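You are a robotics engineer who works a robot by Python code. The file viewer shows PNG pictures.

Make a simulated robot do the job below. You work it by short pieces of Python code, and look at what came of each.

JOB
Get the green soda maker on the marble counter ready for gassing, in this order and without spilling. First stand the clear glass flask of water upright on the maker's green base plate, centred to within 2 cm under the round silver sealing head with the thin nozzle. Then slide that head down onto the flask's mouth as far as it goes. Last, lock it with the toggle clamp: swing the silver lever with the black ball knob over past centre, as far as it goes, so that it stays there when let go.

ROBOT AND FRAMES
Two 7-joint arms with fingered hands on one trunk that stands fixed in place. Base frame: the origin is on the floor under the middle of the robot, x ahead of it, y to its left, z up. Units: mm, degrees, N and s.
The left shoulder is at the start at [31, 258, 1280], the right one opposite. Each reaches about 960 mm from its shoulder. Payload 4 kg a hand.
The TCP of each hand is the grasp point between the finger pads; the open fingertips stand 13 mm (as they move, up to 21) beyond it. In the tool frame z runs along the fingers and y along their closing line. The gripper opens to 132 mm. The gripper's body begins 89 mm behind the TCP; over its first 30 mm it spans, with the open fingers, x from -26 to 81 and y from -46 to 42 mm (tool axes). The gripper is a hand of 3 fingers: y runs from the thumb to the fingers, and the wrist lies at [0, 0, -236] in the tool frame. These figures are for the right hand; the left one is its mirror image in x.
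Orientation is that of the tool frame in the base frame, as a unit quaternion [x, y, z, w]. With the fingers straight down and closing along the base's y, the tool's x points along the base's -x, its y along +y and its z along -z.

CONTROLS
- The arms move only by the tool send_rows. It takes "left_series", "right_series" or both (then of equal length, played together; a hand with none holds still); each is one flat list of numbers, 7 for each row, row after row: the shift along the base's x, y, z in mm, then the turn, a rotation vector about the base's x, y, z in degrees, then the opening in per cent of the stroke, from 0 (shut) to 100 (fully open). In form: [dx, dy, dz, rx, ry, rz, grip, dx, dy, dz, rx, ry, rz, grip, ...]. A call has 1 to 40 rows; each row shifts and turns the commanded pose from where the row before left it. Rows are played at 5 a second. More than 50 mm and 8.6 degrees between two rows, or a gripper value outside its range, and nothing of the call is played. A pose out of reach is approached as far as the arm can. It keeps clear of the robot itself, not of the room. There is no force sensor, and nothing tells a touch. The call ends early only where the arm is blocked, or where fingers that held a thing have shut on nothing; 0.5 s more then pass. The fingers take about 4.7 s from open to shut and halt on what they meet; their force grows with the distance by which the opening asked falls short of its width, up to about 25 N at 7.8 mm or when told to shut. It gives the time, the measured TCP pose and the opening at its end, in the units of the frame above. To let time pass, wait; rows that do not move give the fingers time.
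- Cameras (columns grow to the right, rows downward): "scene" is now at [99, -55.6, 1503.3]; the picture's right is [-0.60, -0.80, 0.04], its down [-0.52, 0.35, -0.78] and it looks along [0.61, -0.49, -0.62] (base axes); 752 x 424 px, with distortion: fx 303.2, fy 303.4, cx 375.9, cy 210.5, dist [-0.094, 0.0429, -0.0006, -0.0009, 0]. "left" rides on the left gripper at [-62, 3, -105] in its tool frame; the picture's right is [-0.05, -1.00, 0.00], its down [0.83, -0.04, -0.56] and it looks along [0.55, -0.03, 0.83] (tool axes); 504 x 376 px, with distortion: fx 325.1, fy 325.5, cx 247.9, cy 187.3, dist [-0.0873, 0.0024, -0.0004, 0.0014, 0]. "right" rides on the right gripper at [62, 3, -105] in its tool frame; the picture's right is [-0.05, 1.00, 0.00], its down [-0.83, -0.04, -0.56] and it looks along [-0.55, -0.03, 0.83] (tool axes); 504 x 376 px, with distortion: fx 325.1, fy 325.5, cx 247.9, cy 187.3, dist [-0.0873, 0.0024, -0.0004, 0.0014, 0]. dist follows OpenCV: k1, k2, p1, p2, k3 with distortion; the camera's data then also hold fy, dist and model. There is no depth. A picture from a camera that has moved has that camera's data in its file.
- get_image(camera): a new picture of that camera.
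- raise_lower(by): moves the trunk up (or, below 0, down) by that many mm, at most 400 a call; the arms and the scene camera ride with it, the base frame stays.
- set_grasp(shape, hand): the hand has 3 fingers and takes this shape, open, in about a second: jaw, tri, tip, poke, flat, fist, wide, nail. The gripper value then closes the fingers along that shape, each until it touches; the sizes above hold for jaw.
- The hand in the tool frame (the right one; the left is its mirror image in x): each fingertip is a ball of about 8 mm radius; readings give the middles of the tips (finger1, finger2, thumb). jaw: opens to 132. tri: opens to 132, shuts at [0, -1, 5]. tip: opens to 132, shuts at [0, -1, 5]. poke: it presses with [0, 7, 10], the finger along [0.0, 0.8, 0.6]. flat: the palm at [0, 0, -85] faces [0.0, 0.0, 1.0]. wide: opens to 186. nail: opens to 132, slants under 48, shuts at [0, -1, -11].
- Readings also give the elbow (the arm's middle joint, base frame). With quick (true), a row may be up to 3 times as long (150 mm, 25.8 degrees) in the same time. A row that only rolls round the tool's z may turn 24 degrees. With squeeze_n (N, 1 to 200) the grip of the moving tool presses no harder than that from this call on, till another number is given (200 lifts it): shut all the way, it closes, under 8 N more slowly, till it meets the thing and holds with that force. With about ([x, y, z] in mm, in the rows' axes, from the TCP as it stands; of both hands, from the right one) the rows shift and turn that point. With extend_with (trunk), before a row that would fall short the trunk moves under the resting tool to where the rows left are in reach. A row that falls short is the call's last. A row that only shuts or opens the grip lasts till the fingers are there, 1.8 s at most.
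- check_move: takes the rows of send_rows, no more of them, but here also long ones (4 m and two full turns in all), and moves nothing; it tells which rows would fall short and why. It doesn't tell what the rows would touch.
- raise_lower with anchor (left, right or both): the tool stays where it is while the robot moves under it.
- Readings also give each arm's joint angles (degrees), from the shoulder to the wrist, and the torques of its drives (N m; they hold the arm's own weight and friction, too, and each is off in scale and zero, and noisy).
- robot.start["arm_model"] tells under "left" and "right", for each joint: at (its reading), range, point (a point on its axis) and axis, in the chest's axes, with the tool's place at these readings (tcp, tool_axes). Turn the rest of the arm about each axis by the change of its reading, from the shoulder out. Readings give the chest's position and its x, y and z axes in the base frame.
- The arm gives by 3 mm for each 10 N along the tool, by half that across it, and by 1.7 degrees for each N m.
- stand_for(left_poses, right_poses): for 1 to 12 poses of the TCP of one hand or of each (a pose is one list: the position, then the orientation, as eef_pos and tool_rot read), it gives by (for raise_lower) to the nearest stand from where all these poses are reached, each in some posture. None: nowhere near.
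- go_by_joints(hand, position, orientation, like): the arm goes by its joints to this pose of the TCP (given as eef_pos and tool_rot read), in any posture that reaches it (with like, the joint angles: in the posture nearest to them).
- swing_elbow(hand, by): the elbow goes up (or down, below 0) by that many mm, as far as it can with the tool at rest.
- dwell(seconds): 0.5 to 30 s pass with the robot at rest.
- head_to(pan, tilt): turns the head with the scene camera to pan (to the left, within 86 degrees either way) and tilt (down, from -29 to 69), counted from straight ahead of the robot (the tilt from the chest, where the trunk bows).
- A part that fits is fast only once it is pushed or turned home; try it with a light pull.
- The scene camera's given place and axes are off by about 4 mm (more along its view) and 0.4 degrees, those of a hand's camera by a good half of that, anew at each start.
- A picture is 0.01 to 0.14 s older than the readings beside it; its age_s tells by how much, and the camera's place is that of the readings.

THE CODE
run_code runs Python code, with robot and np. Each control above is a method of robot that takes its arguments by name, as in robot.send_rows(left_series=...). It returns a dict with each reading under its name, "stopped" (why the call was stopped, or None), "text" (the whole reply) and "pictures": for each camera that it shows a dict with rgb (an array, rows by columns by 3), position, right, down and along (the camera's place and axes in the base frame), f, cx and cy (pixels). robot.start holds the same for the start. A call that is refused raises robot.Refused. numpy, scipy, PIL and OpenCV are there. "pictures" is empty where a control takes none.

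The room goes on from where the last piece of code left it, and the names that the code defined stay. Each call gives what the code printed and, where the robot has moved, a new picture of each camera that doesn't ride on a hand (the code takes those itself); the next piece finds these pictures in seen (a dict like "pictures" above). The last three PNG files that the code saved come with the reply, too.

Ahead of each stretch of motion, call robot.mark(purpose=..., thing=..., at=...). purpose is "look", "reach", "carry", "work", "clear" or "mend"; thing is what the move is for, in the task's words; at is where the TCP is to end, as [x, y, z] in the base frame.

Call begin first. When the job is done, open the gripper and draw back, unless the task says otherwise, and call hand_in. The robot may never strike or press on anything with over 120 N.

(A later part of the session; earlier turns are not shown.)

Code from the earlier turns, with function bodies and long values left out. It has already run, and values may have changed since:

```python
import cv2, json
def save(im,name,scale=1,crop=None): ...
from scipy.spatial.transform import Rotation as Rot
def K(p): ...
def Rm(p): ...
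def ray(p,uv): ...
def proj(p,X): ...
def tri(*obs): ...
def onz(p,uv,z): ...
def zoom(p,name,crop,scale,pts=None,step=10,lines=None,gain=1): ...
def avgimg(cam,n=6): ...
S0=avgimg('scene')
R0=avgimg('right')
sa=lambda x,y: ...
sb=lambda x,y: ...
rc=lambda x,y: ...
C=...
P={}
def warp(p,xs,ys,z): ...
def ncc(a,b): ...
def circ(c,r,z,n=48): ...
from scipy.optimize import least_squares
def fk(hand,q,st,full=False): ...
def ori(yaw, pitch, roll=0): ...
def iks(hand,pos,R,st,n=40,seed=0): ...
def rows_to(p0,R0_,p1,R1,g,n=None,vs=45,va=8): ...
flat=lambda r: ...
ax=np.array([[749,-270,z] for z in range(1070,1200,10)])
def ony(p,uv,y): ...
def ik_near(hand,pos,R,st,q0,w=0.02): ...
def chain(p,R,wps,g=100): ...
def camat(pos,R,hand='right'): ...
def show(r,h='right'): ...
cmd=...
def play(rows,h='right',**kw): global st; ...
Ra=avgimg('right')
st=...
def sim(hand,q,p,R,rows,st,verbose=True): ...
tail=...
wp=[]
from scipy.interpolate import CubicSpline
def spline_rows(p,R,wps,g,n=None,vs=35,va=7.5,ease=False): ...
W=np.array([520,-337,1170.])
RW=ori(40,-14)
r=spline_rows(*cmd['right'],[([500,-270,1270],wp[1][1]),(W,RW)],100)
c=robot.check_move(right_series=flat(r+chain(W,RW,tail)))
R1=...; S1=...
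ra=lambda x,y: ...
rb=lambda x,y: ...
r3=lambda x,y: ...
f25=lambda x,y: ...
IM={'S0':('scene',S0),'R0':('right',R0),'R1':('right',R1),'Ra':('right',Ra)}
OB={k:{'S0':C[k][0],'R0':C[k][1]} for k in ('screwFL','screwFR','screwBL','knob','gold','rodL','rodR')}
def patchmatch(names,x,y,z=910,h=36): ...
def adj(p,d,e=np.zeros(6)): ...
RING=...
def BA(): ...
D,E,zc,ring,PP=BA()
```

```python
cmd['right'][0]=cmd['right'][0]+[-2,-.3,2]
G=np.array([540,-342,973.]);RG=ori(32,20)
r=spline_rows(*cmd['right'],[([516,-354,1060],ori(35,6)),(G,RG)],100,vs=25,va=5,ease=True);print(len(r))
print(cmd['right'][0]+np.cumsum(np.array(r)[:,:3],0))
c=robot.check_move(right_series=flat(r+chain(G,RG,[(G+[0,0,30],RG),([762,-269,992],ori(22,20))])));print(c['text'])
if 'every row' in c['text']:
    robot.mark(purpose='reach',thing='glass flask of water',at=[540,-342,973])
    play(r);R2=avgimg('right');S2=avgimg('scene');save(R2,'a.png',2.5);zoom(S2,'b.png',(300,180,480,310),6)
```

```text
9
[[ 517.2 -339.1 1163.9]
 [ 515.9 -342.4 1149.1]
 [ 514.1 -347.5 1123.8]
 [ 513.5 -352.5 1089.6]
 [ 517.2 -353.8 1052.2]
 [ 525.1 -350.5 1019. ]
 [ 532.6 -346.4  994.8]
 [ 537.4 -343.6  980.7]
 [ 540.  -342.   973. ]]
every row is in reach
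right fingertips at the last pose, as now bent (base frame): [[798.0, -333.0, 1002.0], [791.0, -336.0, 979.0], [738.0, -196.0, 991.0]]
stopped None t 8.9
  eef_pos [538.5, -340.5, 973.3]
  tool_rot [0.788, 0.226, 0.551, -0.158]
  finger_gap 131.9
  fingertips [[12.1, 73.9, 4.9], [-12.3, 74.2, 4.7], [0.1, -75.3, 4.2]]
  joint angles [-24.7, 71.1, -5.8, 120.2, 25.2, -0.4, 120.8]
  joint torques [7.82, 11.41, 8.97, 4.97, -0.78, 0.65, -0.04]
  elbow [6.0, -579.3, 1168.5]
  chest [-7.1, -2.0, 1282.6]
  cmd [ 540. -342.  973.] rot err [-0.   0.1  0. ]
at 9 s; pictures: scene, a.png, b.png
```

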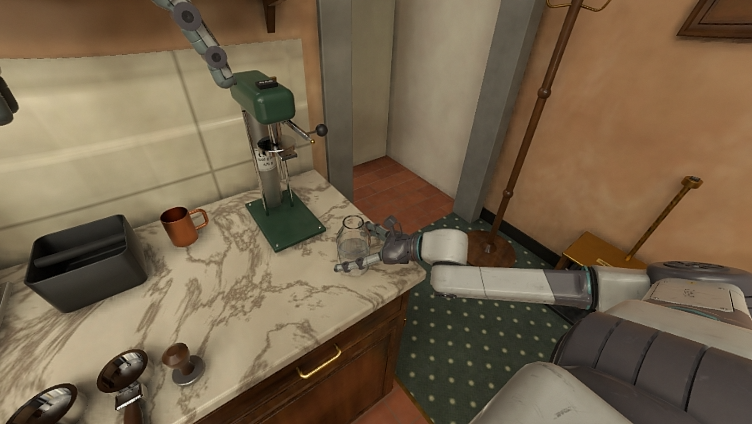

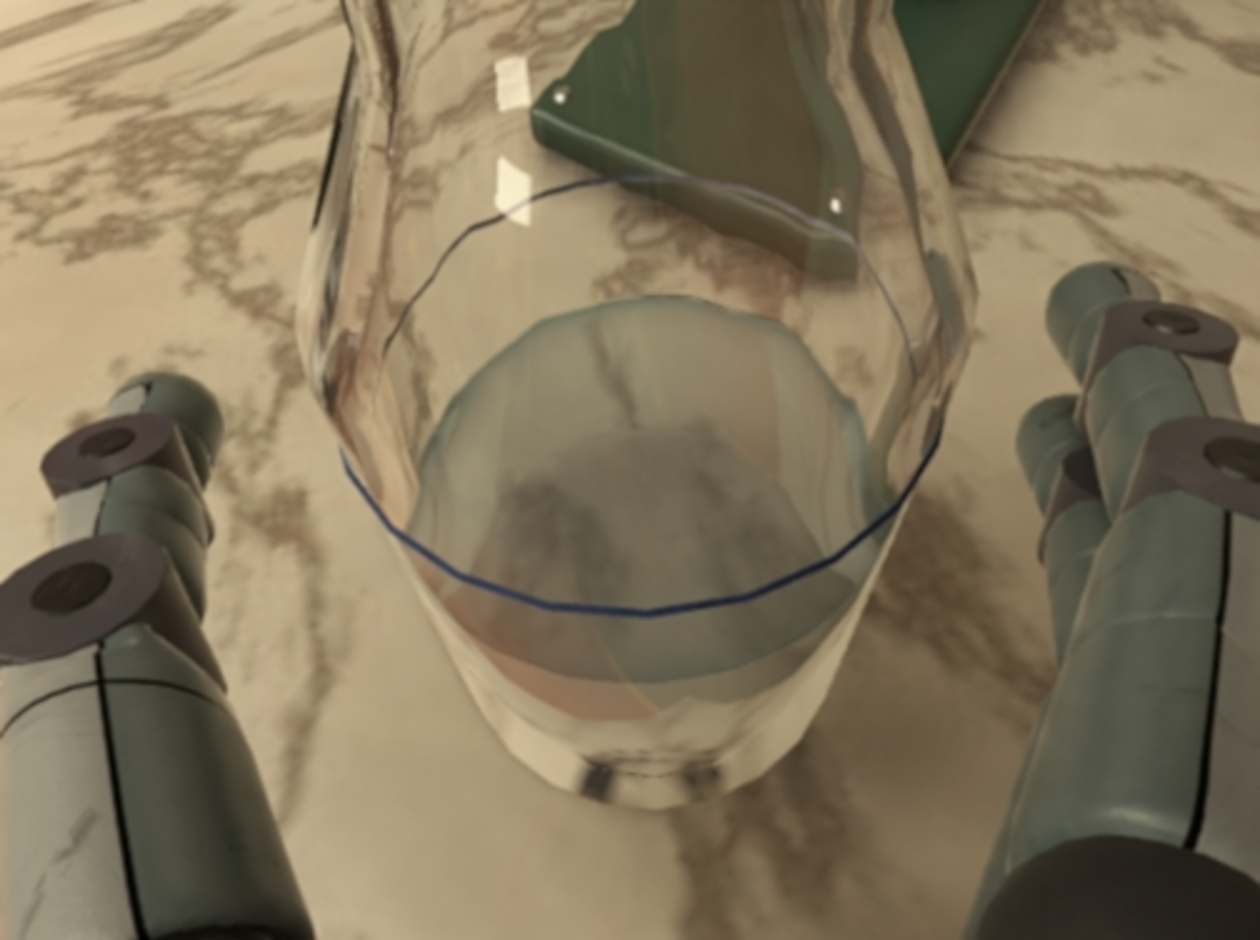

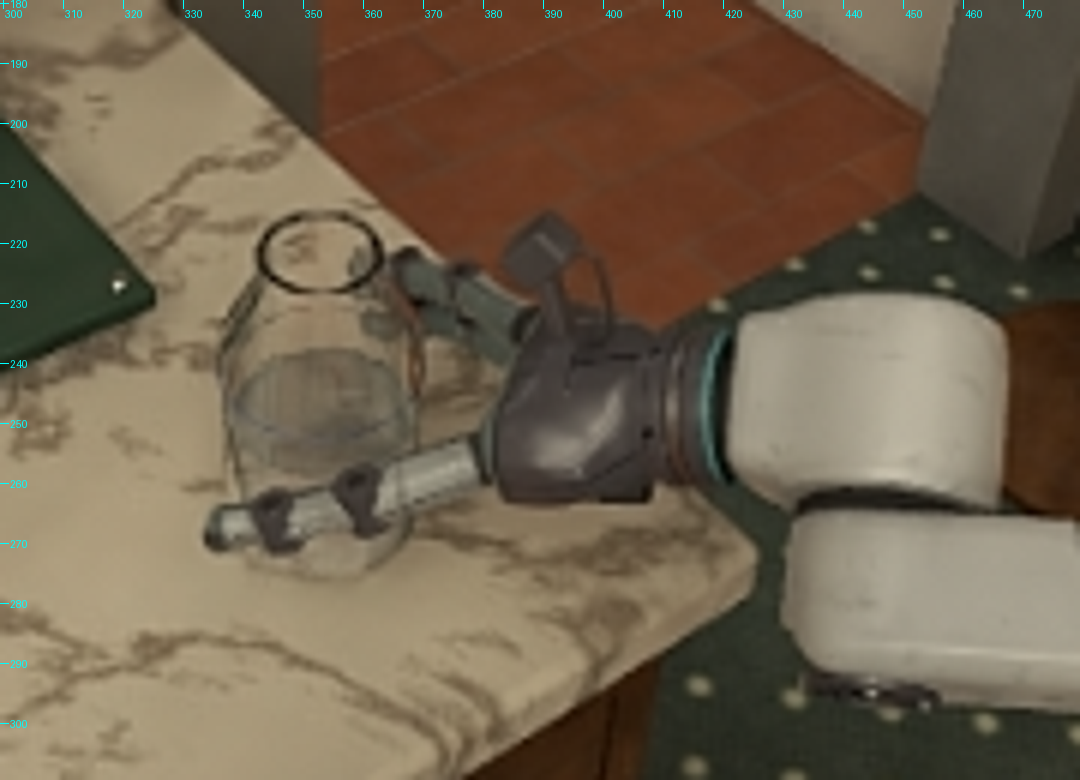

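```python
R2a=adj(R2,D['right'])
base=[f25(*a) for a in [(511,752),(575,796),(660,810),(743,788),(800,738)]]
def fitc(pts):
    A=np.c_[2*pts[:,:2],np.ones(len(pts))];s=np.linalg.lstsq(A,(pts[:,:2]**2).sum(1),rcond=None)[0];return s[:2],np.sqrt(s[2]+s[0]**2+s[1]**2)
for z in (900,902,905,910): print(z,fitc(np.array([onz(R2a,u,z) for u in base])))
line=[f25(*a) for a in [(346,464),(388,527),(460,576),(548,606),(648,613),(747,597),(833,560),(897,507),(936,442)]]
for z in (990,995,1000,1005): print(z,fitc(np.array([onz(R2a,u,z) for u in line])))
c=ring[:2]
zoom(R2a,'a.png',(0,0,504,376),2,step=50,lines=[circ(c,37,902),circ(c,40,1000),circ(c,40,1015)],pts=[PP[k] for k in PP if k[0]=='m' and 450<PP[k][0] and PP[k][1]<-100])
Rt=Rot.from_quat(st['right_tool_rot']);tips=np.array(st['right_eef_pos'])+Rt.apply(st['right_fingertips']);print(tips)
zoom(adj(S2,D['scene']),'b.png',(320,200,420,290),10,pts=tips,lines=[circ(c,ring[3],ring[2])])
```

```text
900 (array([ 541.8, -341.4]), np.float64(41.01429427229242))
902 (array([ 541. , -341.9]), np.float64(40.52508707459115))
905 (array([ 539.8, -342.6]), np.float64(39.79127627804423))
910 (array([ 537.8, -343.9]), np.float64(38.56825828375079))
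990 (array([ 540.9, -341.8]), np.float64(41.079593670063055))
995 (array([ 536.6, -344.6]), np.float64(38.435322060129074))
1000 (array([ 532.3, -347.3]), np.float64(35.79105045020431))
1005 (array([ 528., -350.]), np.float64(33.146778840273626))
[[ 585.1 -398.5  983. ]
 [ 578.  -403.3  960.1]
 [ 502.  -274.5  971.9]]
at 9 s; pictures: a.png, b.png
```

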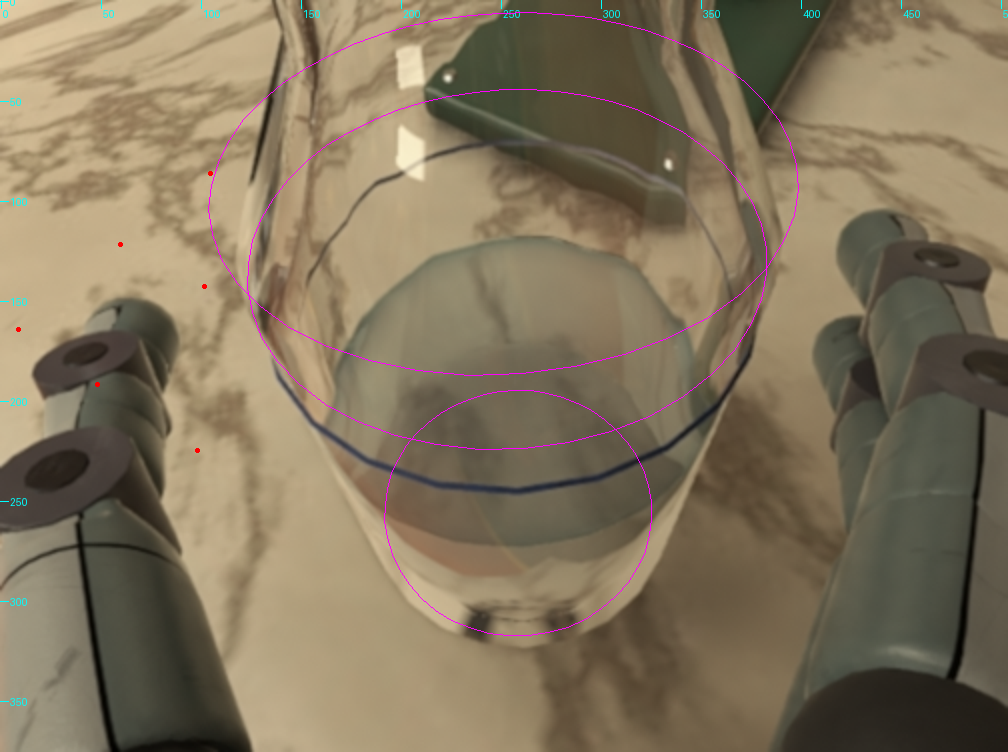

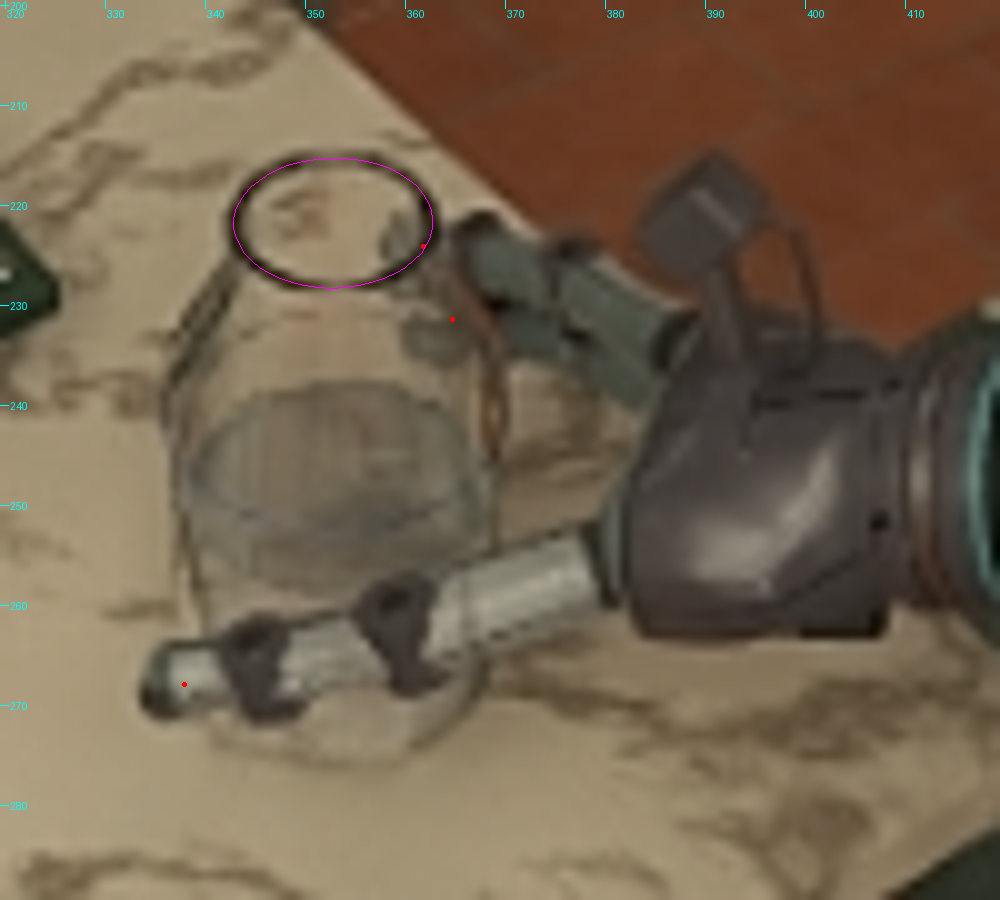

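```python
play([[1,-1.6,0,0,0,0,75],[0,0,0,0,0,0,0]],squeeze_n=22)
R3=avgimg('right');S3=avgimg('scene');save(R3,'a.png',2.5);zoom(adj(S3,D['scene']),'b.png',(320,200,420,290),10,lines=[circ(c,ring[3],ring[2])])
```

```text
stopped None t 12.1
  eef_pos [541.4, -341.9, 973.9]
  tool_rot [0.788, 0.226, 0.551, -0.158]
  finger_gap 72.8
  fingertips [[12.0, 44.1, 5.4], [-12.2, 45.0, 4.7], [0.6, -46.1, 3.9]]
  joint angles [-24.2, 71.4, -6.2, 119.9, 25.4, -0.2, 120.9]
  joint torques [7.27, 11.75, 8.37, 5.14, -0.76, 0.82, 0.02]
  elbow [5.2, -578.6, 1166.1]
  chest [-6.7, -2.0, 1282.6]
  cmd [ 541.  -343.6  973. ] rot err [-0.   0.1  0. ]
at 12 s; pictures: scene, a.png, b.png
```

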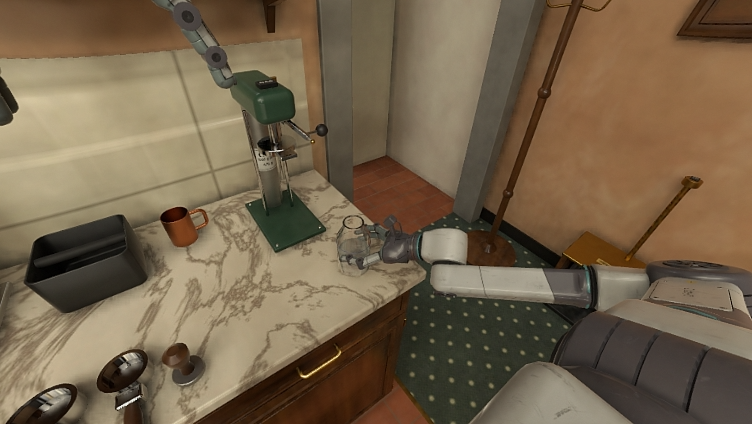

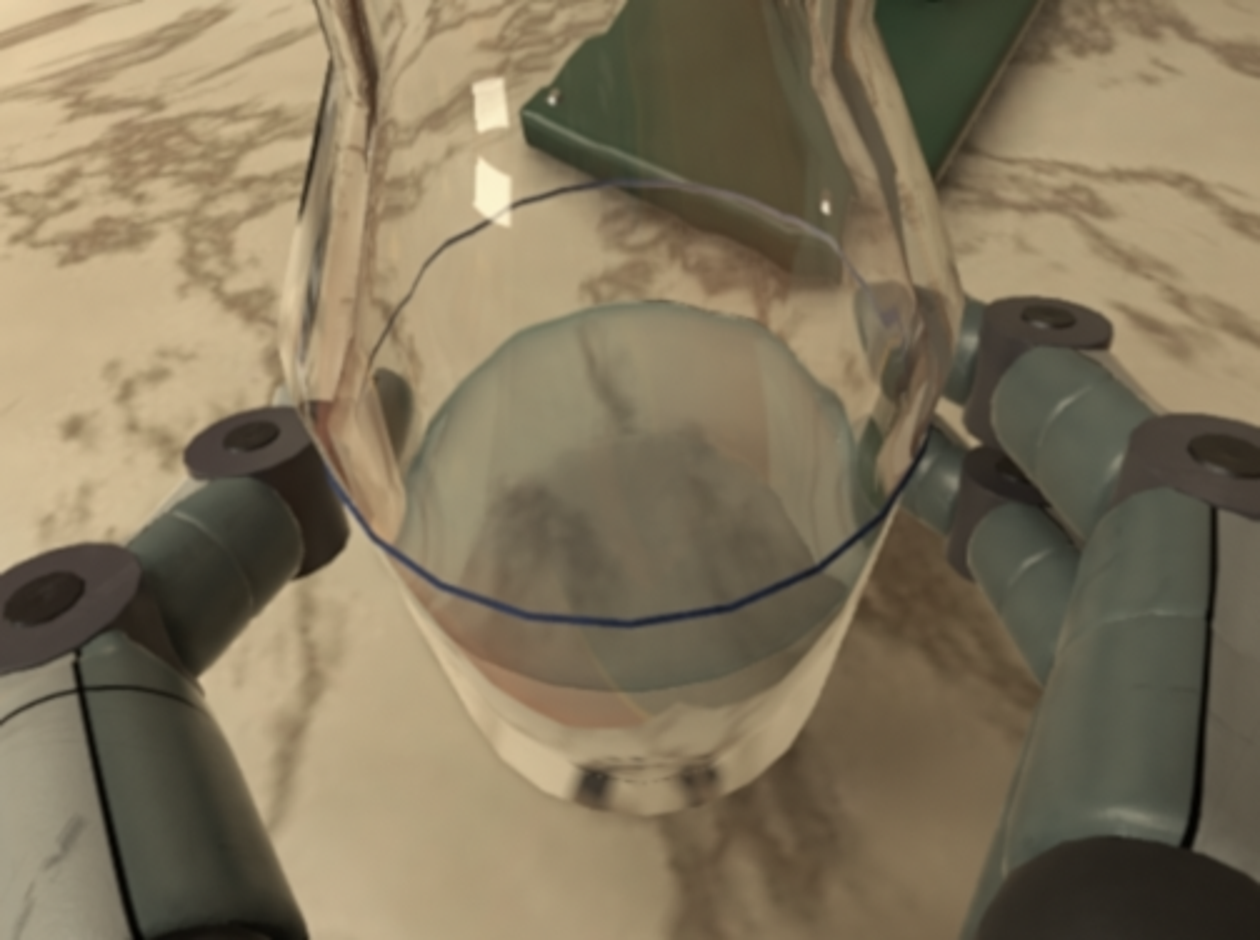

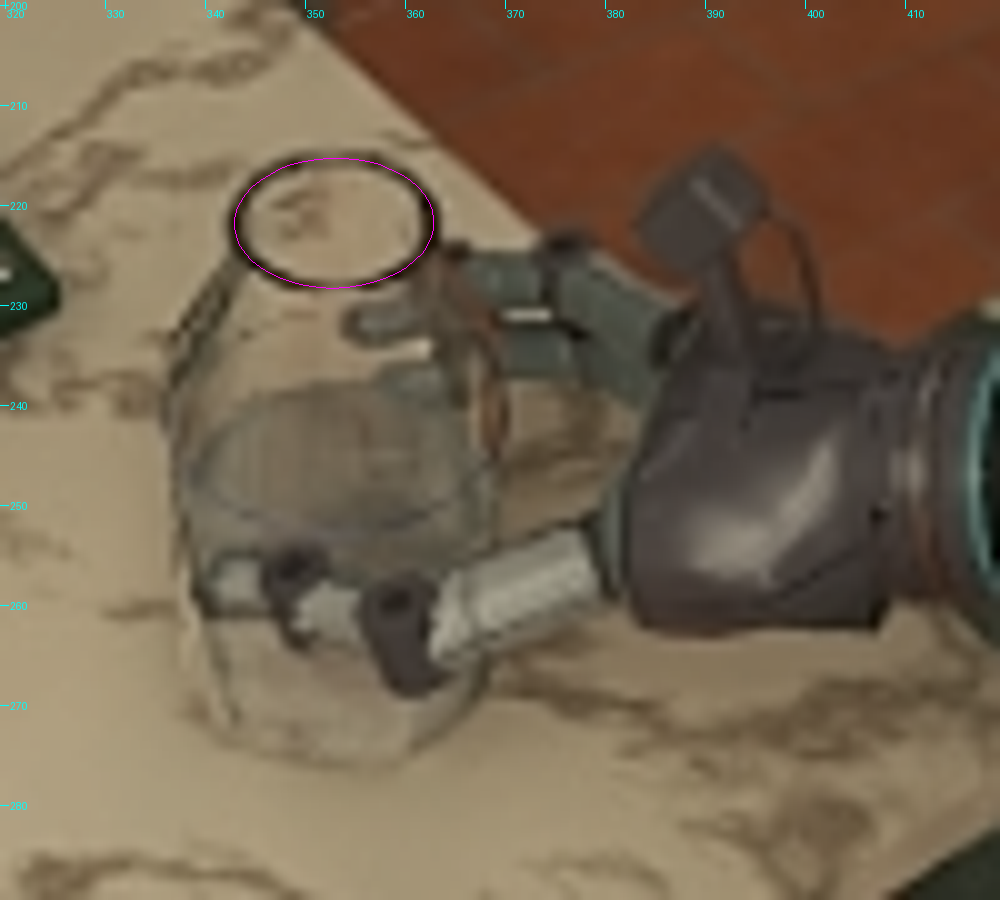

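```python
RP=ori(22,20);Z0=st['right_eef_pos'][2];Gc=cmd['right'][0].copy()
r=[[0,0,3,0,0,0,0],[1,.3,6,0,0,0,0]]
pA=Gc+[1,.3,9]
r+=spline_rows(pA,RG,[([565,-334,997],ori(31,20)),([640,-304,1004],ori(26,20)),([714,-278,997],RP)],0,n=11,ease=True)
print(cmd['right'][0]+np.cumsum(np.array(r)[:,:3],0))
c_=robot.check_move(right_series=flat(r));print(c_['text'])
if 'every row' in c_['text']:
    robot.mark(purpose='carry',thing='glass flask of water',at=[762,-269,988])
    play(r);R4=avgimg('right');S4=avgimg('scene');save(R4,'a.png',2.5)
    t=np.array(st['right_eef_pos']);dz=t[2]-Z0
    zoom(adj(S4,D['scene']),'b.png',(250,140,360,260),9,lines=[circ(t,ring[3],ring[2]+dz),circ(t,40,902+dz)],pts=[PP['nozzle'],PP['screwFL'],PP['screwBL']])
    print(R3['position'],R4['position'])
```

```text
[[ 541.  -343.6  976. ]
 [ 542.  -343.3  982. ]
 [ 546.5 -341.5  985.3]
 [ 553.9 -338.5  990.5]
 [ 566.4 -333.4  997.7]
 [ 585.7 -325.5 1003.7]
 [ 611.  -315.3 1005.6]
 [ 638.9 -304.4 1004.1]
 [ 664.7 -295.  1001.8]
 [ 685.4 -287.7  999.8]
 [ 699.9 -282.8  998.4]
 [ 708.6 -279.8  997.5]
 [ 714.  -278.   997. ]]
every row is in reach
right fingertips at the last pose, as now bent (base frame): [[739.0, -314.0, 1007.0], [732.0, -318.0, 985.0], [701.0, -232.0, 996.0]]
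stopped None t 15.1
  eef_pos [714.4, -277.0, 997.4]
  tool_rot [0.806, 0.155, 0.561, -0.108]
  finger_gap 72.7
  fingertips [[11.3, 42.2, 4.8], [-12.2, 45.0, 4.7], [0.6, -46.1, 3.9]]
  joint angles [25.6, 46.2, -35.9, 101.8, 24.4, -25.1, 116.9]
  joint torques [19.96, 7.77, 12.2, 8.64, -1.68, 1.99, 0.02]
  elbow [148.8, -491.4, 1056.9]
  chest [-4.8, -2.4, 1281.4]
  cmd [ 714. -278.  997.] rot err [-0.1  0.3 -0.2]
[ 478.  -383.9 1068.4] [ 643.1 -307.  1091.8]
at 15 s; pictures: scene, a.png, b.png
```

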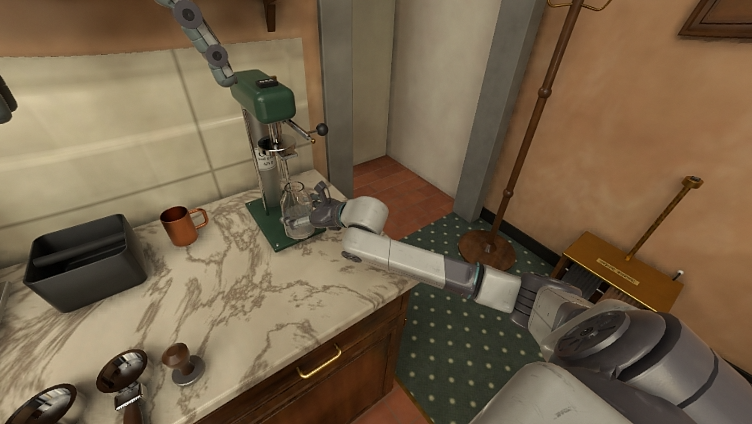

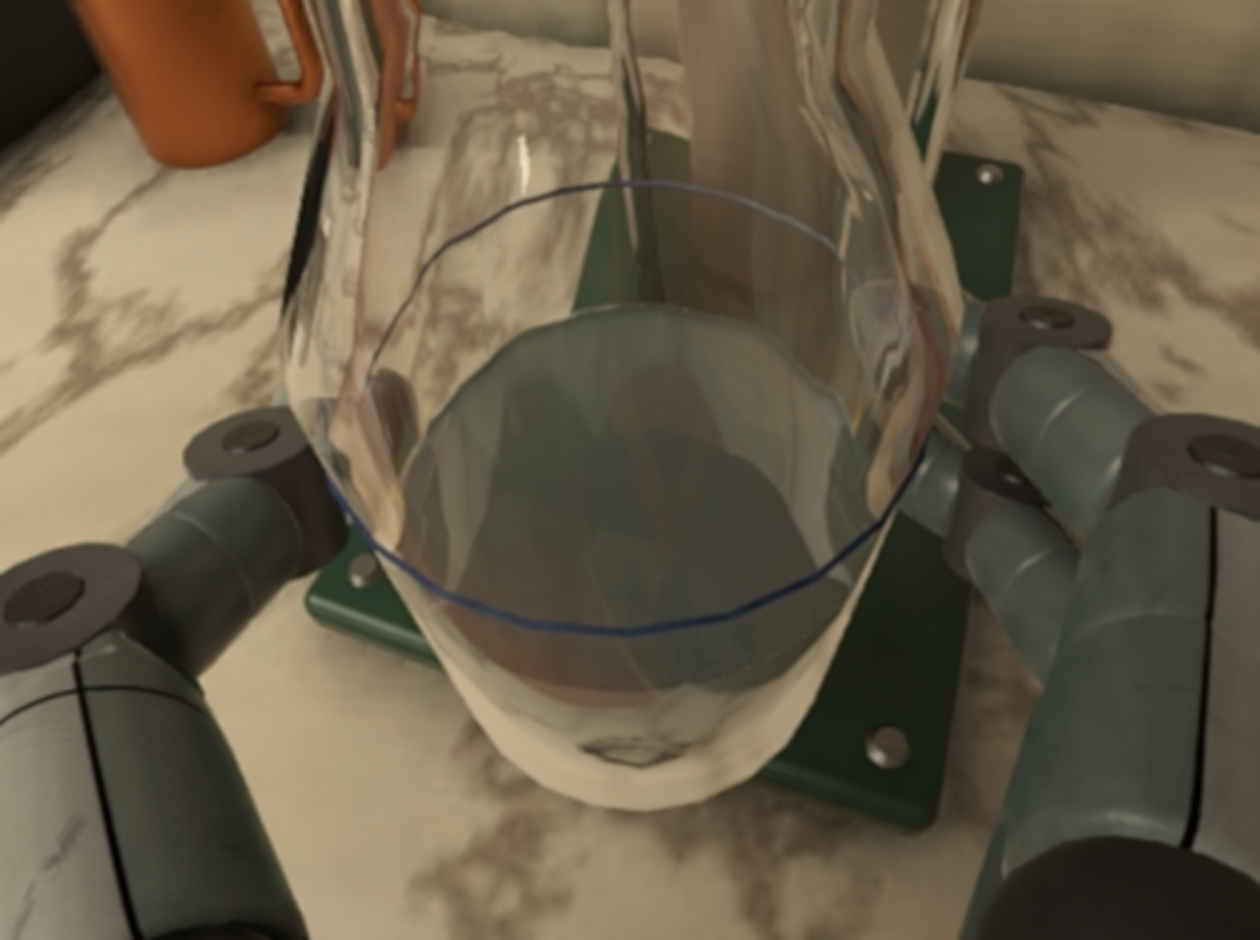

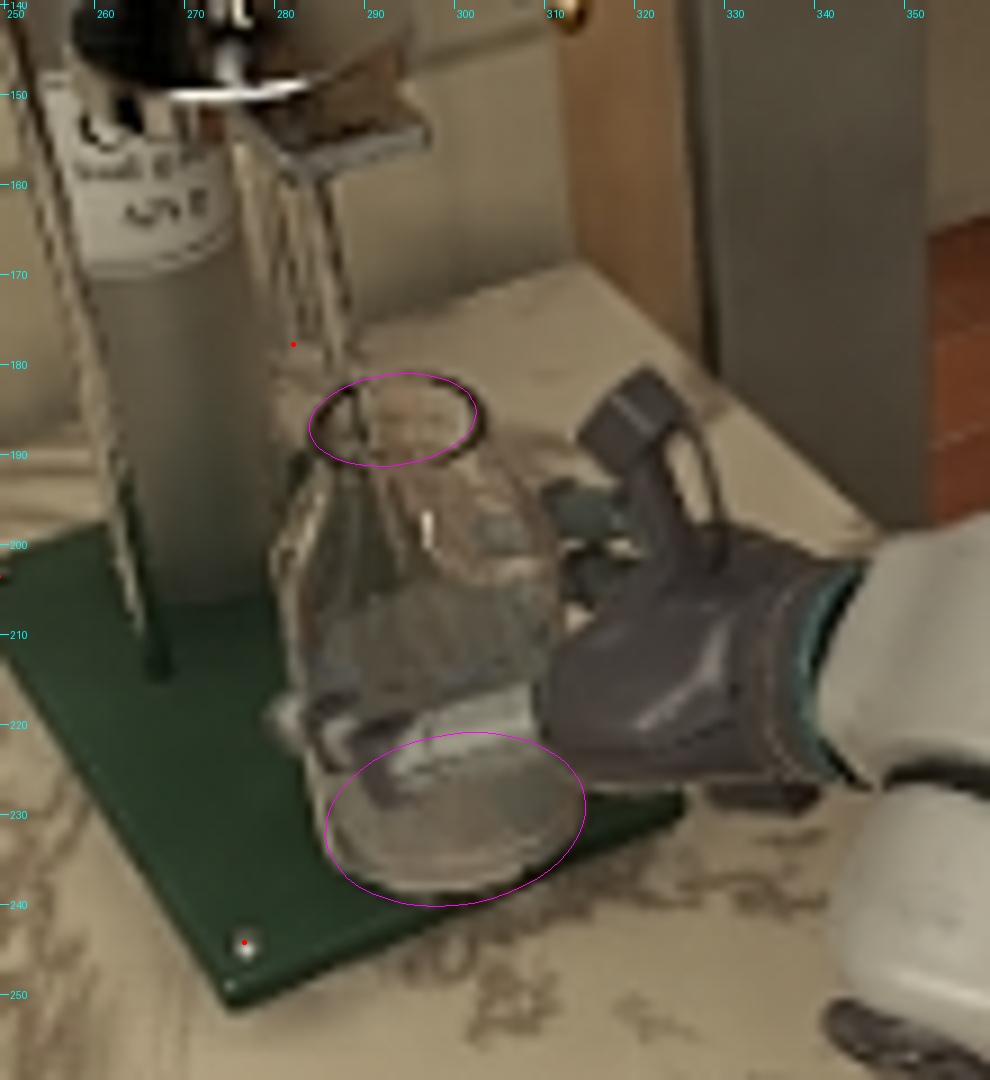

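```python
IM['R4']=('right',R4);IM['R2']=('right',R2)
OB['screwFL']['R4']=f25(365,570);OB['screwFR']['R4']=f25(888,747)
OB['screwBR']={'R4':f25(990,174),'R0':rc(290,783)}
def pm2(n,x,y,h=36):
    xs=np.arange(x-h,x+h+.1,1.);ys=np.arange(y-h,y+h+.1,1.)
    g=lambda p:cv2.GaussianBlur(warp(p,xs,ys,902).mean(2),(0,0),1.5)
    ref=g(R0)[12:-12,12:-12];m=cv2.matchTemplate(cv2.GaussianBlur(g(IM[n][1]),(0,0),1.5),ref,cv2.TM_CCOEFF_NORMED);i,j=np.unravel_index(m.argmax(),m.shape)
    if m.max()>.88 and 0<i<24 and 0<j<24 and ref.std()>4:
        di=.5*(m[i-1,j]-m[i+1,j])/(m[i-1,j]-2*m[i,j]+m[i+1,j]);dj=.5*(m[i,j-1]-m[i,j+1])/(m[i,j-1]-2*m[i,j]+m[i,j+1])
        OB['m%s_%d_%d'%(n,x,y)]={'R0':proj(R0,[x,y,902])[0],n:proj(IM[n][1],[x+i+di-12,y+j+dj-12,902])[0]};return (round(i+di-12,1),round(j+dj-12,1))
for n,uvs in (('R4',[(100,300),(190,320),(100,230),(1100,200),(1180,250),(1060,130),(480,880),(830,880)]),('R2',[(100,200),(200,180),(220,270),(150,90),(1060,170),(1100,60),(280,600),(950,580),(760,850)])):
    for uv in uvs:
        X=onz(IM[n][1],f25(*uv),902);print(n,X,pm2(n,round(X[0]),round(X[1])))
D,E,zc,ring,PP=BA()
```

```text
R4 [778.4 -33.5 902. ] (np.float64(2.2), np.float64(-1.0))
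R4 [780.2 -77.8 902. ] (np.float64(1.6), np.float64(-0.0))
R4 [812.7   0.  902. ] (np.float64(1.9), np.float64(-1.1))
R4 [ 947.7 -376.6  902. ] (np.float64(0.7), np.float64(3.8))
R4 [ 926.8 -405.4  902. ] (np.float64(1.5), np.float64(4.3))
R4 [ 993.5 -360.   902. ] (np.float64(0.9), np.float64(4.1))
R4 [ 655.9 -259.1  902. ] None
R4 [ 682.2 -329.8  902. ] None
R2 [587.3 -75.7 902. ] (np.float64(2.2), np.float64(-2.2))
R2 [ 613.7 -104.9  902. ] (np.float64(1.9), np.float64(-1.8))
R2 [ 580.7 -155.   902. ] (np.float64(2.3), np.float64(-1.4))
R2 [652.1 -22.4 902. ] (np.float64(1.3), np.float64(-2.7))
R2 [ 760.4 -380.9  902. ] (np.float64(0.0), np.float64(1.1))
R2 [ 850.9 -378.7  902. ] (np.float64(-1.4), np.float64(1.9))
R2 [ 503.7 -263.4  902. ] None
R2 [ 585.2 -395.7  902. ] None
R2 [ 511.7 -383.4  902. ] None
rms 0.5611265187494076 zc 907.5311854087348 ring [ 537.7 -342.7 1054.9   22.6]
scene [0.15, -0.91, -2.73, 0.04, -0.1, -0.14]
right [-0.89, 0.23, -4.14, 0.04, 0.06, 0.03]
left [-0.0, -0.0, 0.0, 0.0, 0.0, -0.0]
S0 [0.08, -0.07, -0.09, 0.01, -0.03, -0.01]
R0 [-0.31, 0.9, 2.14, -0.12, -0.01, -0.05]
R1 [-0.19, -0.41, -0.01, 0.05, 0.01, 0.03]
Ra [0.34, -0.06, 0.35, 0.03, 0.06, -0.01]
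R4 [0.07, 0.52, -4.22, -0.01, 0.06, 0.06]
R2 [-0.4, -0.47, -2.53, 0.09, -0.04, -0.02]
screwFL [ 704.2 -204.5  922.1]
screwFR [ 704.6 -335.4  921.5]
screwBL [ 918.8 -204.3  923.8]
knob [ 654.6 -339.6 1234.7]
gold [ 615.6 -297.8 1234.3]
rodL [ 838.8 -230.9  921.7]
rodR [ 837.6 -310.6  922.6]
nozzle [ 758.4 -269.8 1080.3]
tabL [ 685.7 -251.4 1178.9]
tabR [ 684.8 -289.  1179.6]
sleeve [ 757.8 -270.5 1182.5]
screwBR [ 918.  -334.6  925.2]
at 15 s; pictures: none, as the robot has not moved
```

```python
def adj2(p,d,e=np.zeros(6)):
    q=adj(p,d[:6],e);q['f']=p['f']*(1+d[6]/100);q['fy']=p['fy']*(1+d[6]/100);q['cx']=p['cx']+d[7];q['cy']=p['cy']+d[8];q['dist']=np.array(p['dist'],float)+[d[9]/100,0,0,0,0];return q
def BA2(pe=1.):
    ks=list(OB);ims=list(IM);cams=['scene','right','left']
    X0=np.array([tri(*[(IM[n][1],uv) for n,uv in OB[k].items()])[0] for k in ks])
    def un(v):
        d=dict(zip(cams,v[:30].reshape(3,10)));e=dict(zip(ims,v[30:30+6*len(ims)].reshape(-1,6)));w=v[30+6*len(ims):]
        return d,e,w[0],w[1:5],w[5:].reshape(-1,3)
    def f(v):
        d,e,zc,ring,X=un(v);h=[2.3,2.3,3,.25,.25,.25,1,1.5,1.5,1];res=[d['scene']/[4,4,6,.4,.4,.4,1,1.5,1.5,1],d['right']/h,d['left']/h]
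        for n in ims:
            res.append(e[n]/[pe,pe,pe,.1,.1,.1]);p=adj2(IM[n][1],d[IM[n][0]],e[n])
            idx=[i for i,k in enumerate(ks) if n in OB[k]]
            res.append((proj(p,X[idx])-np.array([OB[ks[i]][n] for i in idx])).ravel()/.5)
            if n in RING: res.append([(np.linalg.norm(onz(p,uv,ring[2])[:2]-ring[:2])-ring[3])/.7 for uv in RING[n]])
        res.append([(X[i,2]-zc)/.3 for i,k in enumerate(ks) if k[0]=='m'])
        zs=np.array([X[i,2] for i,k in enumerate(ks) if k[:5]=='screw']);res.append((zs-zs.mean())/.3)
        return np.concatenate(res)
    s=least_squares(f,np.r_[np.zeros(30+6*len(ims)),905,538,-341,1054,22,X0.ravel()],loss='soft_l1',x_scale='jac',max_nfev=30)
    d,e,zc,ring,X=un(s.x);print('rms',np.sqrt(np.mean(s.fun**2)),'zc',zc,'ring',ring)
    for k in d:print(k,np.round(d[k],2).tolist())
    for k in e:print(k,np.round(e[k],2).tolist())
    PP=dict(zip(ks,X))
    for k in ks:
        if k[0]!='m':print(k,PP[k])
    return d,e,zc,ring,PP
D,E,zc,ring,PP=BA2()
R4a=adj2(R4,D['right'],E['R4']);R3a=adj2(R3,D['right'],E['R2'])
l4=[f25(*a) for a in [(332,487),(373,547),(440,594),(528,625),(628,632),(728,617),(815,579),(882,524),(922,455)]]
l3=[f25(*a) for a in [(330,477),(372,538),(441,586),(530,617),(630,624),(731,607),(820,570),(885,516),(925,447)]]
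for z in (989,991,993): print(z,fitc(np.array([onz(R3a,u,z) for u in l3])))
for z in (1011,1013,1015): print(z,fitc(np.array([onz(R4a,u,z) for u in l4])))
```

```text
rms 0.38222154997301583 zc 900.1359130229437 ring [ 539.8 -341.8 1050.7   22.9]
scene [-0.78, -0.05, -4.0, -0.06, -0.14, -0.11, -0.26, 0.13, -0.05, -0.69]
right [-0.86, 1.13, -2.35, 0.06, 0.08, 0.09, -0.12, -0.48, -0.14, 0.17]
left [0.0, 0.0, 0.0, -0.0, -0.0, -0.0, 0.0, -0.0, -0.0, 0.0]
S0 [-0.05, -0.0, -0.09, -0.0, -0.01, -0.01]
R0 [-0.09, 0.35, -0.06, -0.05, -0.01, -0.04]
R1 [0.19, 0.56, 0.09, -0.02, 0.02, 0.03]
Ra [-0.22, -0.34, 0.14, 0.06, -0.03, -0.01]
R4 [0.17, -0.31, -0.37, 0.02, 0.04, 0.06]
R2 [-0.21, -0.01, -0.02, 0.0, -0.01, -0.02]
screwFL [ 708.1 -202.3  915.8]
screwFR [ 708.  -334.6  915.8]
screwBL [ 927.8 -201.6  915.8]
knob [ 657.8 -339.  1232.1]
gold [ 618.4 -296.8 1231.8]
rodL [ 846.2 -228.6  914.1]
rodR [ 844.8 -309.4  915.1]
nozzle [ 763.4 -268.4 1075.8]
tabL [ 689.5 -249.9 1175.9]
tabR [ 688.6 -288.  1176.6]
sleeve [ 762.6 -269.3 1179.3]
screwBR [ 929.  -334.6  915.8]
989 (array([ 543.1, -339. ]), np.float64(42.9579286301525))
991 (array([ 541.4, -340.1]), np.float64(41.8933344450609))
993 (array([ 539.7, -341.2]), np.float64(40.82874025997794))
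1011 (array([ 715.1, -274.5]), np.float64(43.20667803220052))
1013 (array([ 713.3, -275.3]), np.float64(42.15989910086214))
1015 (array([ 711.5, -276.1]), np.float64(41.113120169503134))
at 15 s; pictures: none, as the robot has not moved
```

```python
dx=np.array([4,8,11,11,8,5,2.5]);dz=[-1.6,-1.7,0,0,0,0,0]
r=[[a,a*7/49.5,b,0,0,0,0] for a,b in zip(dx,dz)]+[[0,0,-2,0,0,0,0],[0,0,-2,0,0,0,0],[0,0,-1.3,0,0,0,0],[0,0,-1,0,0,0,0]]
play(r);R5=avgimg('right');S5=avgimg('scene');save(R5,'a.png',2.5)
t=np.array([763,-268.7])
zoom(adj2(S5,D['scene']),'b.png',(250,140,360,260),9,lines=[circ(t,ring[3],1065),circ(t,40,914.5)],pts=[PP['nozzle'],PP['screwFL'],PP['screwBL']])
print(R5['position'])
```

```text
stopped None t 17.7
  eef_pos [762.7, -269.7, 986.8]
  tool_rot [0.805, 0.155, 0.562, -0.108]
  finger_gap 72.7
  fingertips [[11.3, 42.2, 4.8], [-12.2, 45.0, 4.7], [0.6, -46.1, 3.9]]
  joint angles [34.3, 40.9, -40.7, 90.9, 29.3, -23.3, 111.3]
  joint torques [21.1, 7.01, 10.91, 8.14, -1.27, 1.72, -0.01]
  elbow [187.9, -463.9, 1060.1]
  chest [-4.8, -2.2, 1281.5]
  cmd [ 763.5 -271.   987.4] rot err [-0.1  0.1 -0.2]
[ 692.4 -300.  1082.3]
at 18 s; pictures: scene, a.png, b.png
```

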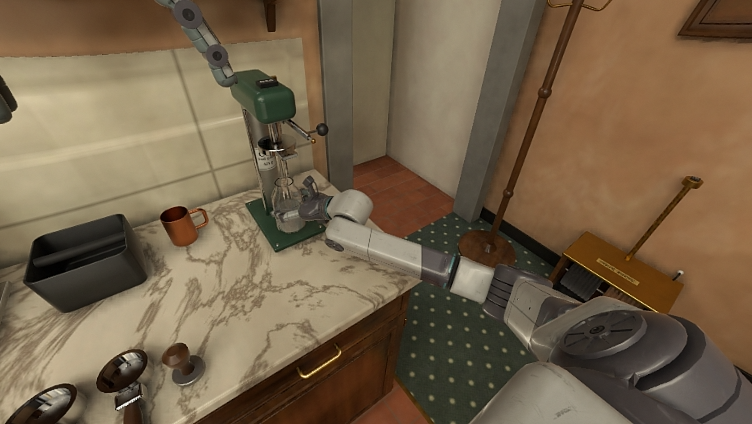

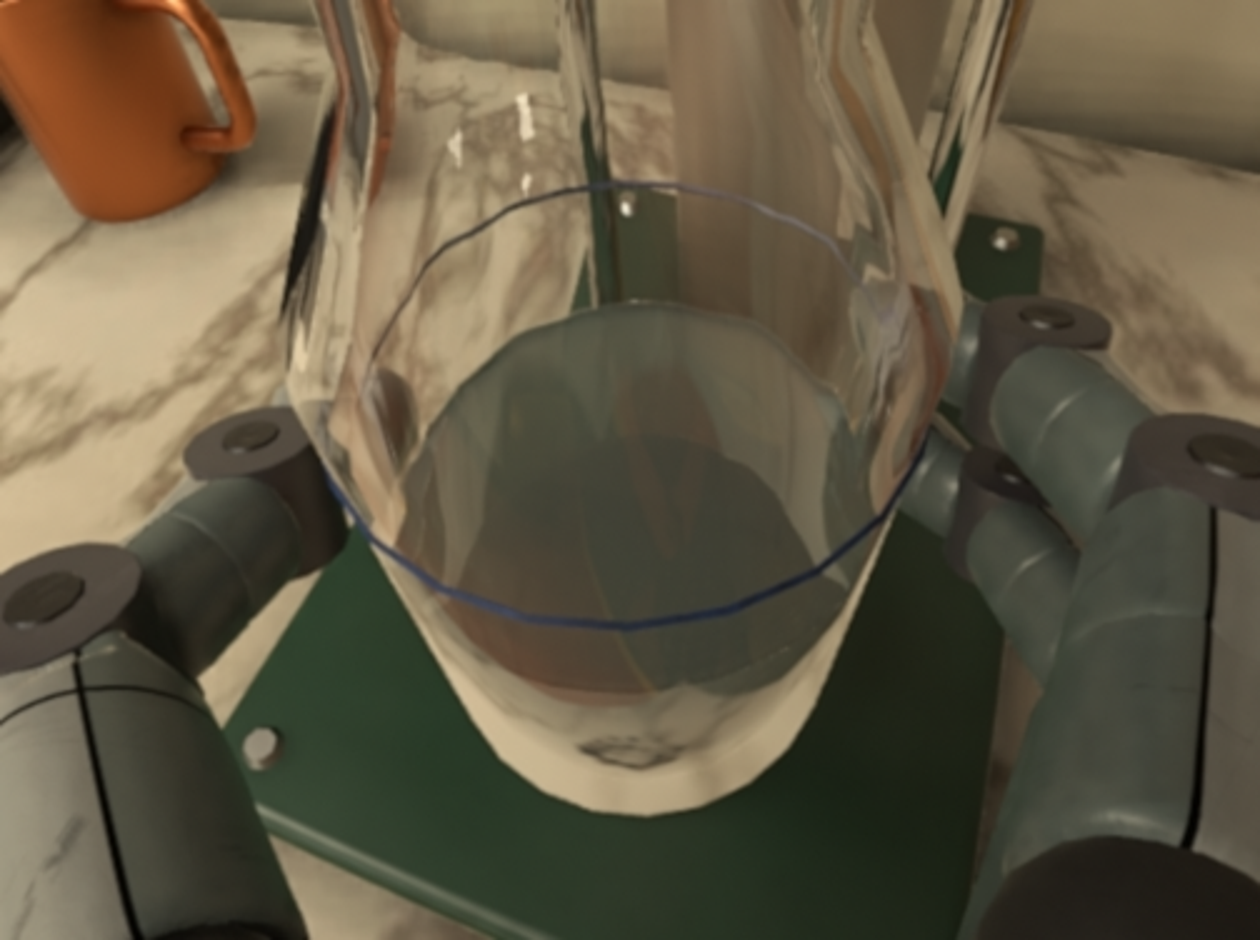

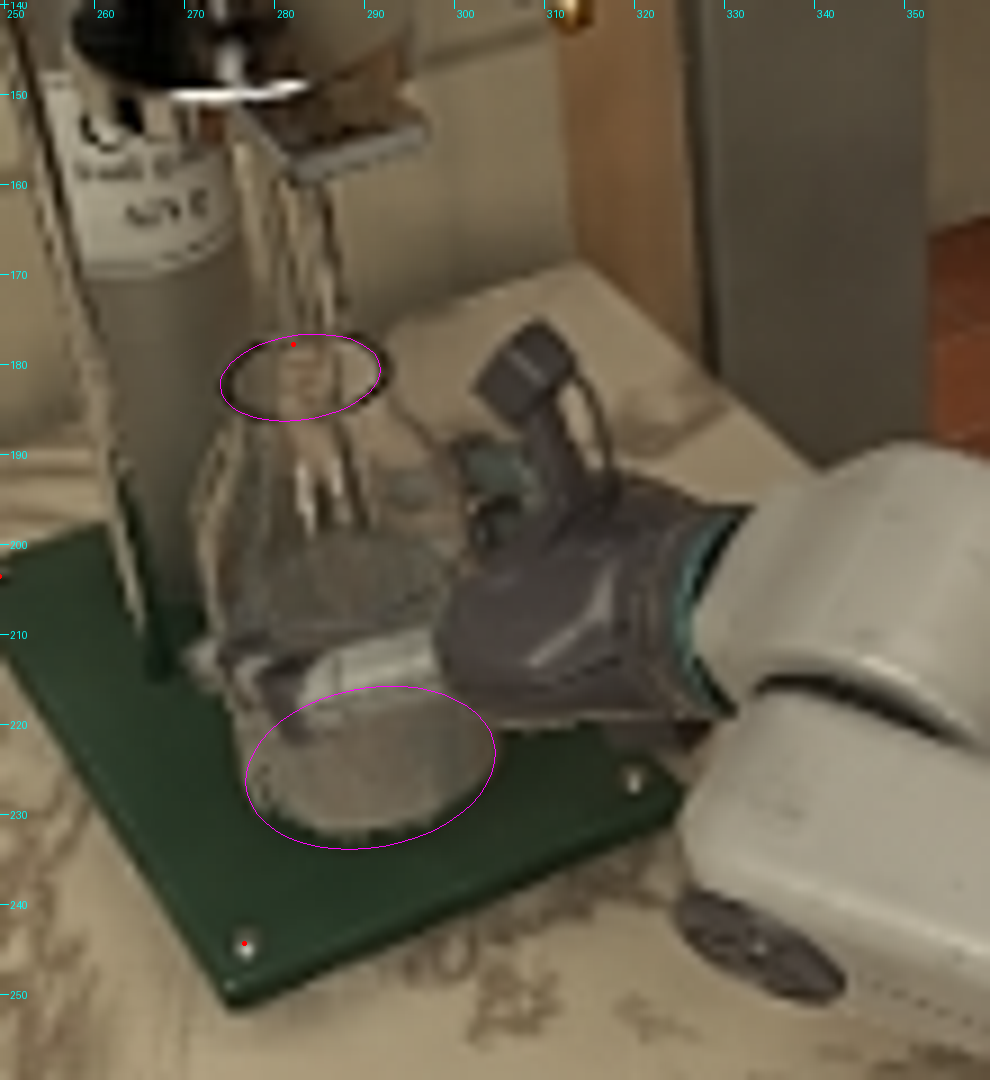

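```python
ct=dict(R5);ct['position']=np.array([62,3,-105.]);Rt=Rot.from_quat(st['right_tool_rot'])
for k in('right','down','along'):ct[k]=Rt.inv().apply(R5[k])
def onx(p,uv,x):
    o,d=ray(p,uv); return o+d*(x-o[0])/d[0]
for nm,uv,x in [('f dist open',(1170,320),22),('f mid open',(1245,457),23),('f dist',(1046,317),22),('f mid',(1228,455),23),('t dist open',(108,441),10),('t mid open',(70,588),11),('t dist',(250,436),10),('t mid',(45,596),11)]: print(nm,onx(ct,f25(*uv),x))
R1a=adj2(R1,D['right'],E['R1']);S0a=adj2(S0,D['scene'],E['S0']);R0a=adj2(R0,D['right'],E['R0'])
print('hub',ony(R1a,ra(615,352),-292),'bar',ony(R1a,ra(258,157),-301),ony(R1a,ra(255,275),-301),ony(R1a,ra(190,277),-293))
print('knob r',150/7/325*np.linalg.norm(PP['knob']-R1a['position'])*.85)
print('disc',[onx(R1a,ra(650,y),738) for y in (686,797)])
print('green',ony(R1a,ra(85,80),-230),ony(S0a,sa(270,490),-230),ony(S0a,sa(565,420),-308),ony(R0a,rc(430,1106),-269))
R5a=adj2(R5,D['right'])
print(fitc(np.array([onz(R5a,u,1007) for u in l3])),onz(R5a,f25(262,748),916))
```

```text
f dist open [ 22.   66.5 -17.3]
f mid open [ 23.   55.3 -48.3]
f dist [ 22.   51.7 -15.5]
f mid [ 23.   54.  -47.9]
t dist open [ 10.  -69.7 -15.1]
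t mid open [ 11.  -56.1 -46.2]
t dist [ 10.  -48.9 -15.5]
t mid [ 11.  -58.3 -47.4]
hub [ 756.7 -292.  1223. ] bar [ 637.6 -301.  1237. ] [ 637.1 -301.  1226.3] [ 638.7 -293.  1226.9]
knob r 13.738598442954826
disc [array([ 738. , -306. , 1179.5]), array([ 738. , -306.9, 1164.9])]
green [ 719.8 -230.  1262. ] [ 739.6 -230.  1248.4] [ 718.5 -308.  1258.1] [ 664.8 -269.  1281.6]
(array([ 760.6, -269.3]), np.float64(40.74449721407766)) [ 707.8 -202.5  916. ]
at 18 s; pictures: none, as the robot has not moved
```

```python
for ro in (90,-90): print(ro,ori(-10,0,ro).as_matrix().T)
ro=90 if ori(-10,0,90).apply([0,1,0])[2]>0 else -90
RH=ori(-10,0,ro);pc=cmd['right'][0].copy()
hd=np.array([np.cos(np.radians(22)),np.sin(np.radians(22)),0])
r1=[[0,0,0,0,0,0,82]]+[list(-hd*a+[0,0,b])+[0,0,0,82] for a,b in((7,1),(15,2),(20,4),(20,7))]
pB=pc+np.array(r1)[:,:3].sum(0);print(pB)
r2=spline_rows(pB,RP,[([668,-292,1060],ori(10,12,ro*.42)),([655,-270,1140],ori(-5,3,ro*.86)),([664,-263,1171],RH)],20,va=8)
for i,x in enumerate(r2): x[6]=max(20,82-5.2*(i+1))
print(np.c_[pB+np.cumsum(np.array(r2)[:,:3],0),np.array(r2)[:,6]])
c_=robot.check_move(right_series=flat(r1+r2+[[33,-6,0,0,0,0,20],[0,0,-112,0,0,0,20]]));print(c_['text'])
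sim('right',st['right_joint angles'],*cmd['right'],r1+r2+[[33,-6,0,0,0,0,20],[0,0,-112,0,0,0,20]],st)
```

```text
90 [[-0.2 -1.   0. ]
 [-0.  -0.  -1. ]
 [ 1.  -0.2  0. ]]
-90 [[ 0.2  1.   0. ]
 [-0.  -0.   1. ]
 [ 1.  -0.2  0. ]]
[ 706.  -294.2 1001.4]
[[ 697.5 -294.7 1013.1   76.8]
 [ 689.1 -294.9 1024.8   71.6]
 [ 681.1 -294.6 1036.9   66.4]
 [ 673.7 -293.6 1049.3   61.2]
 [ 666.9 -291.6 1062.2   56. ]
 [ 661.1 -288.5 1075.7   50.8]
 [ 656.6 -284.5 1089.8   45.6]
 [ 653.7 -280.  1104.7   40.4]
 [ 652.9 -275.4 1120.2   35.2]
 [ 654.4 -270.9 1136.5   30. ]
 [ 658.4 -266.8 1153.5   24.8]
 [ 664.  -263.  1171.    20. ]]
every row is in reach
right fingertips at the last pose, as now bent (base frame): [[705.0, -256.0, 1102.0], [700.0, -280.0, 1104.0], [701.0, -268.0, 1013.0]]
[ 763.5 -271.   987.4] [ 34.3  40.9 -40.7  90.9  29.5 -23.1 111.3] 0.0 [ 190.3 -465.7 1059.5]
[ 757.  -273.6  988.4] [ 33.2  41.8 -40.1  92.3  29.1 -23.2 111.8] 0.1 [ 184.5 -470.  1059.6]
[ 743.1 -279.2  990.4] [ 30.7  43.7 -38.6  95.3  28.4 -23.4 112.9] 0.1 [ 171.8 -479.1 1060. ]
[ 724.6 -286.7  994.4] [ 27.3  46.3 -36.6  99.3  27.5 -23.7 114.5] 0.1 [ 154.9 -491.1 1062.3]
[ 706.  -294.2 1001.4] [ 23.9  49.  -34.4 103.3  26.8 -24.  116.1] 0.1 [ 138.3 -503.5 1067.2]
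[ 697.5 -294.7 1013.1] [ 20.9  48.4 -32.  105.7  18.4 -25.3 115.1] 0.2 [ 128.3 -501.4 1060.2]
[ 689.1 -294.9 1024.8] [ 18.3  47.7 -30.2 107.8  10.6 -26.4 113.6] 0.1 [ 119.4 -499.1 1054.1]
[ 681.1 -294.6 1036.9] [ 16.2  47.1 -28.8 109.7   3.3 -27.7 111.9] 0.1 [ 111.9 -497.  1049.2]
[ 673.7 -293.6 1049.3] [ 14.7  46.6 -27.9 111.4  -3.5 -29.2 109.9] 0.1 [ 106.2 -495.2 1045.4]
[ 666.9 -291.6 1062.2] [ 13.9  46.2 -27.8 113.   -9.9 -31.4 107.8] 0.1 [ 103.1 -493.6 1042.9]
[ 661.1 -288.5 1075.7] [ 13.9  46.  -28.5 114.5 -15.7 -34.4 105.4] 0.1 [ 103.3 -492.5 1041.8]
[ 656.6 -284.5 1089.8] [ 14.9  45.9 -30.1 115.7 -20.7 -38.2 102.5] 0.1 [ 107.1 -491.7 1042.2]
[ 653.7 -280.  1104.7] [ 16.8  45.9 -32.3 116.6 -24.8 -42.6  98.8] 0.1 [ 114.7 -490.6 1043.7]
[ 652.9 -275.4 1120.2] [ 19.6  45.5 -35.1 117.1 -27.9 -47.3  94.3] 0.1 [ 126.  -488.3 1045.7]
[ 654.4 -270.9 1136.5] [ 23.1  44.8 -38.1 117.  -30.1 -52.   88.8] 0.1 [ 140.3 -484.3 1047.9]
[ 658.4 -266.8 1153.5] [ 27.1  43.7 -41.  116.3 -31.7 -56.5  82.7] 0.1 [ 157.2 -478.3 1050.7]
[ 664. -263. 1171.] [ 31.1  42.3 -43.7 115.  -33.2 -60.6  76.3] 0.1 [ 175.  -471.  1054.3]
[ 697. -269. 1171.] [ 34.6  40.2 -43.9 108.9 -32.1 -57.2  76.3] 0.1 [ 192.2 -461.4 1057. ]
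[ 697. -269. 1059.] [ 27.1  38.4 -45.9  98.2 -48.3 -50.3  92.1] 0.2 [ 163.6 -452.  1031.3]
at 18 s; pictures: scene
```

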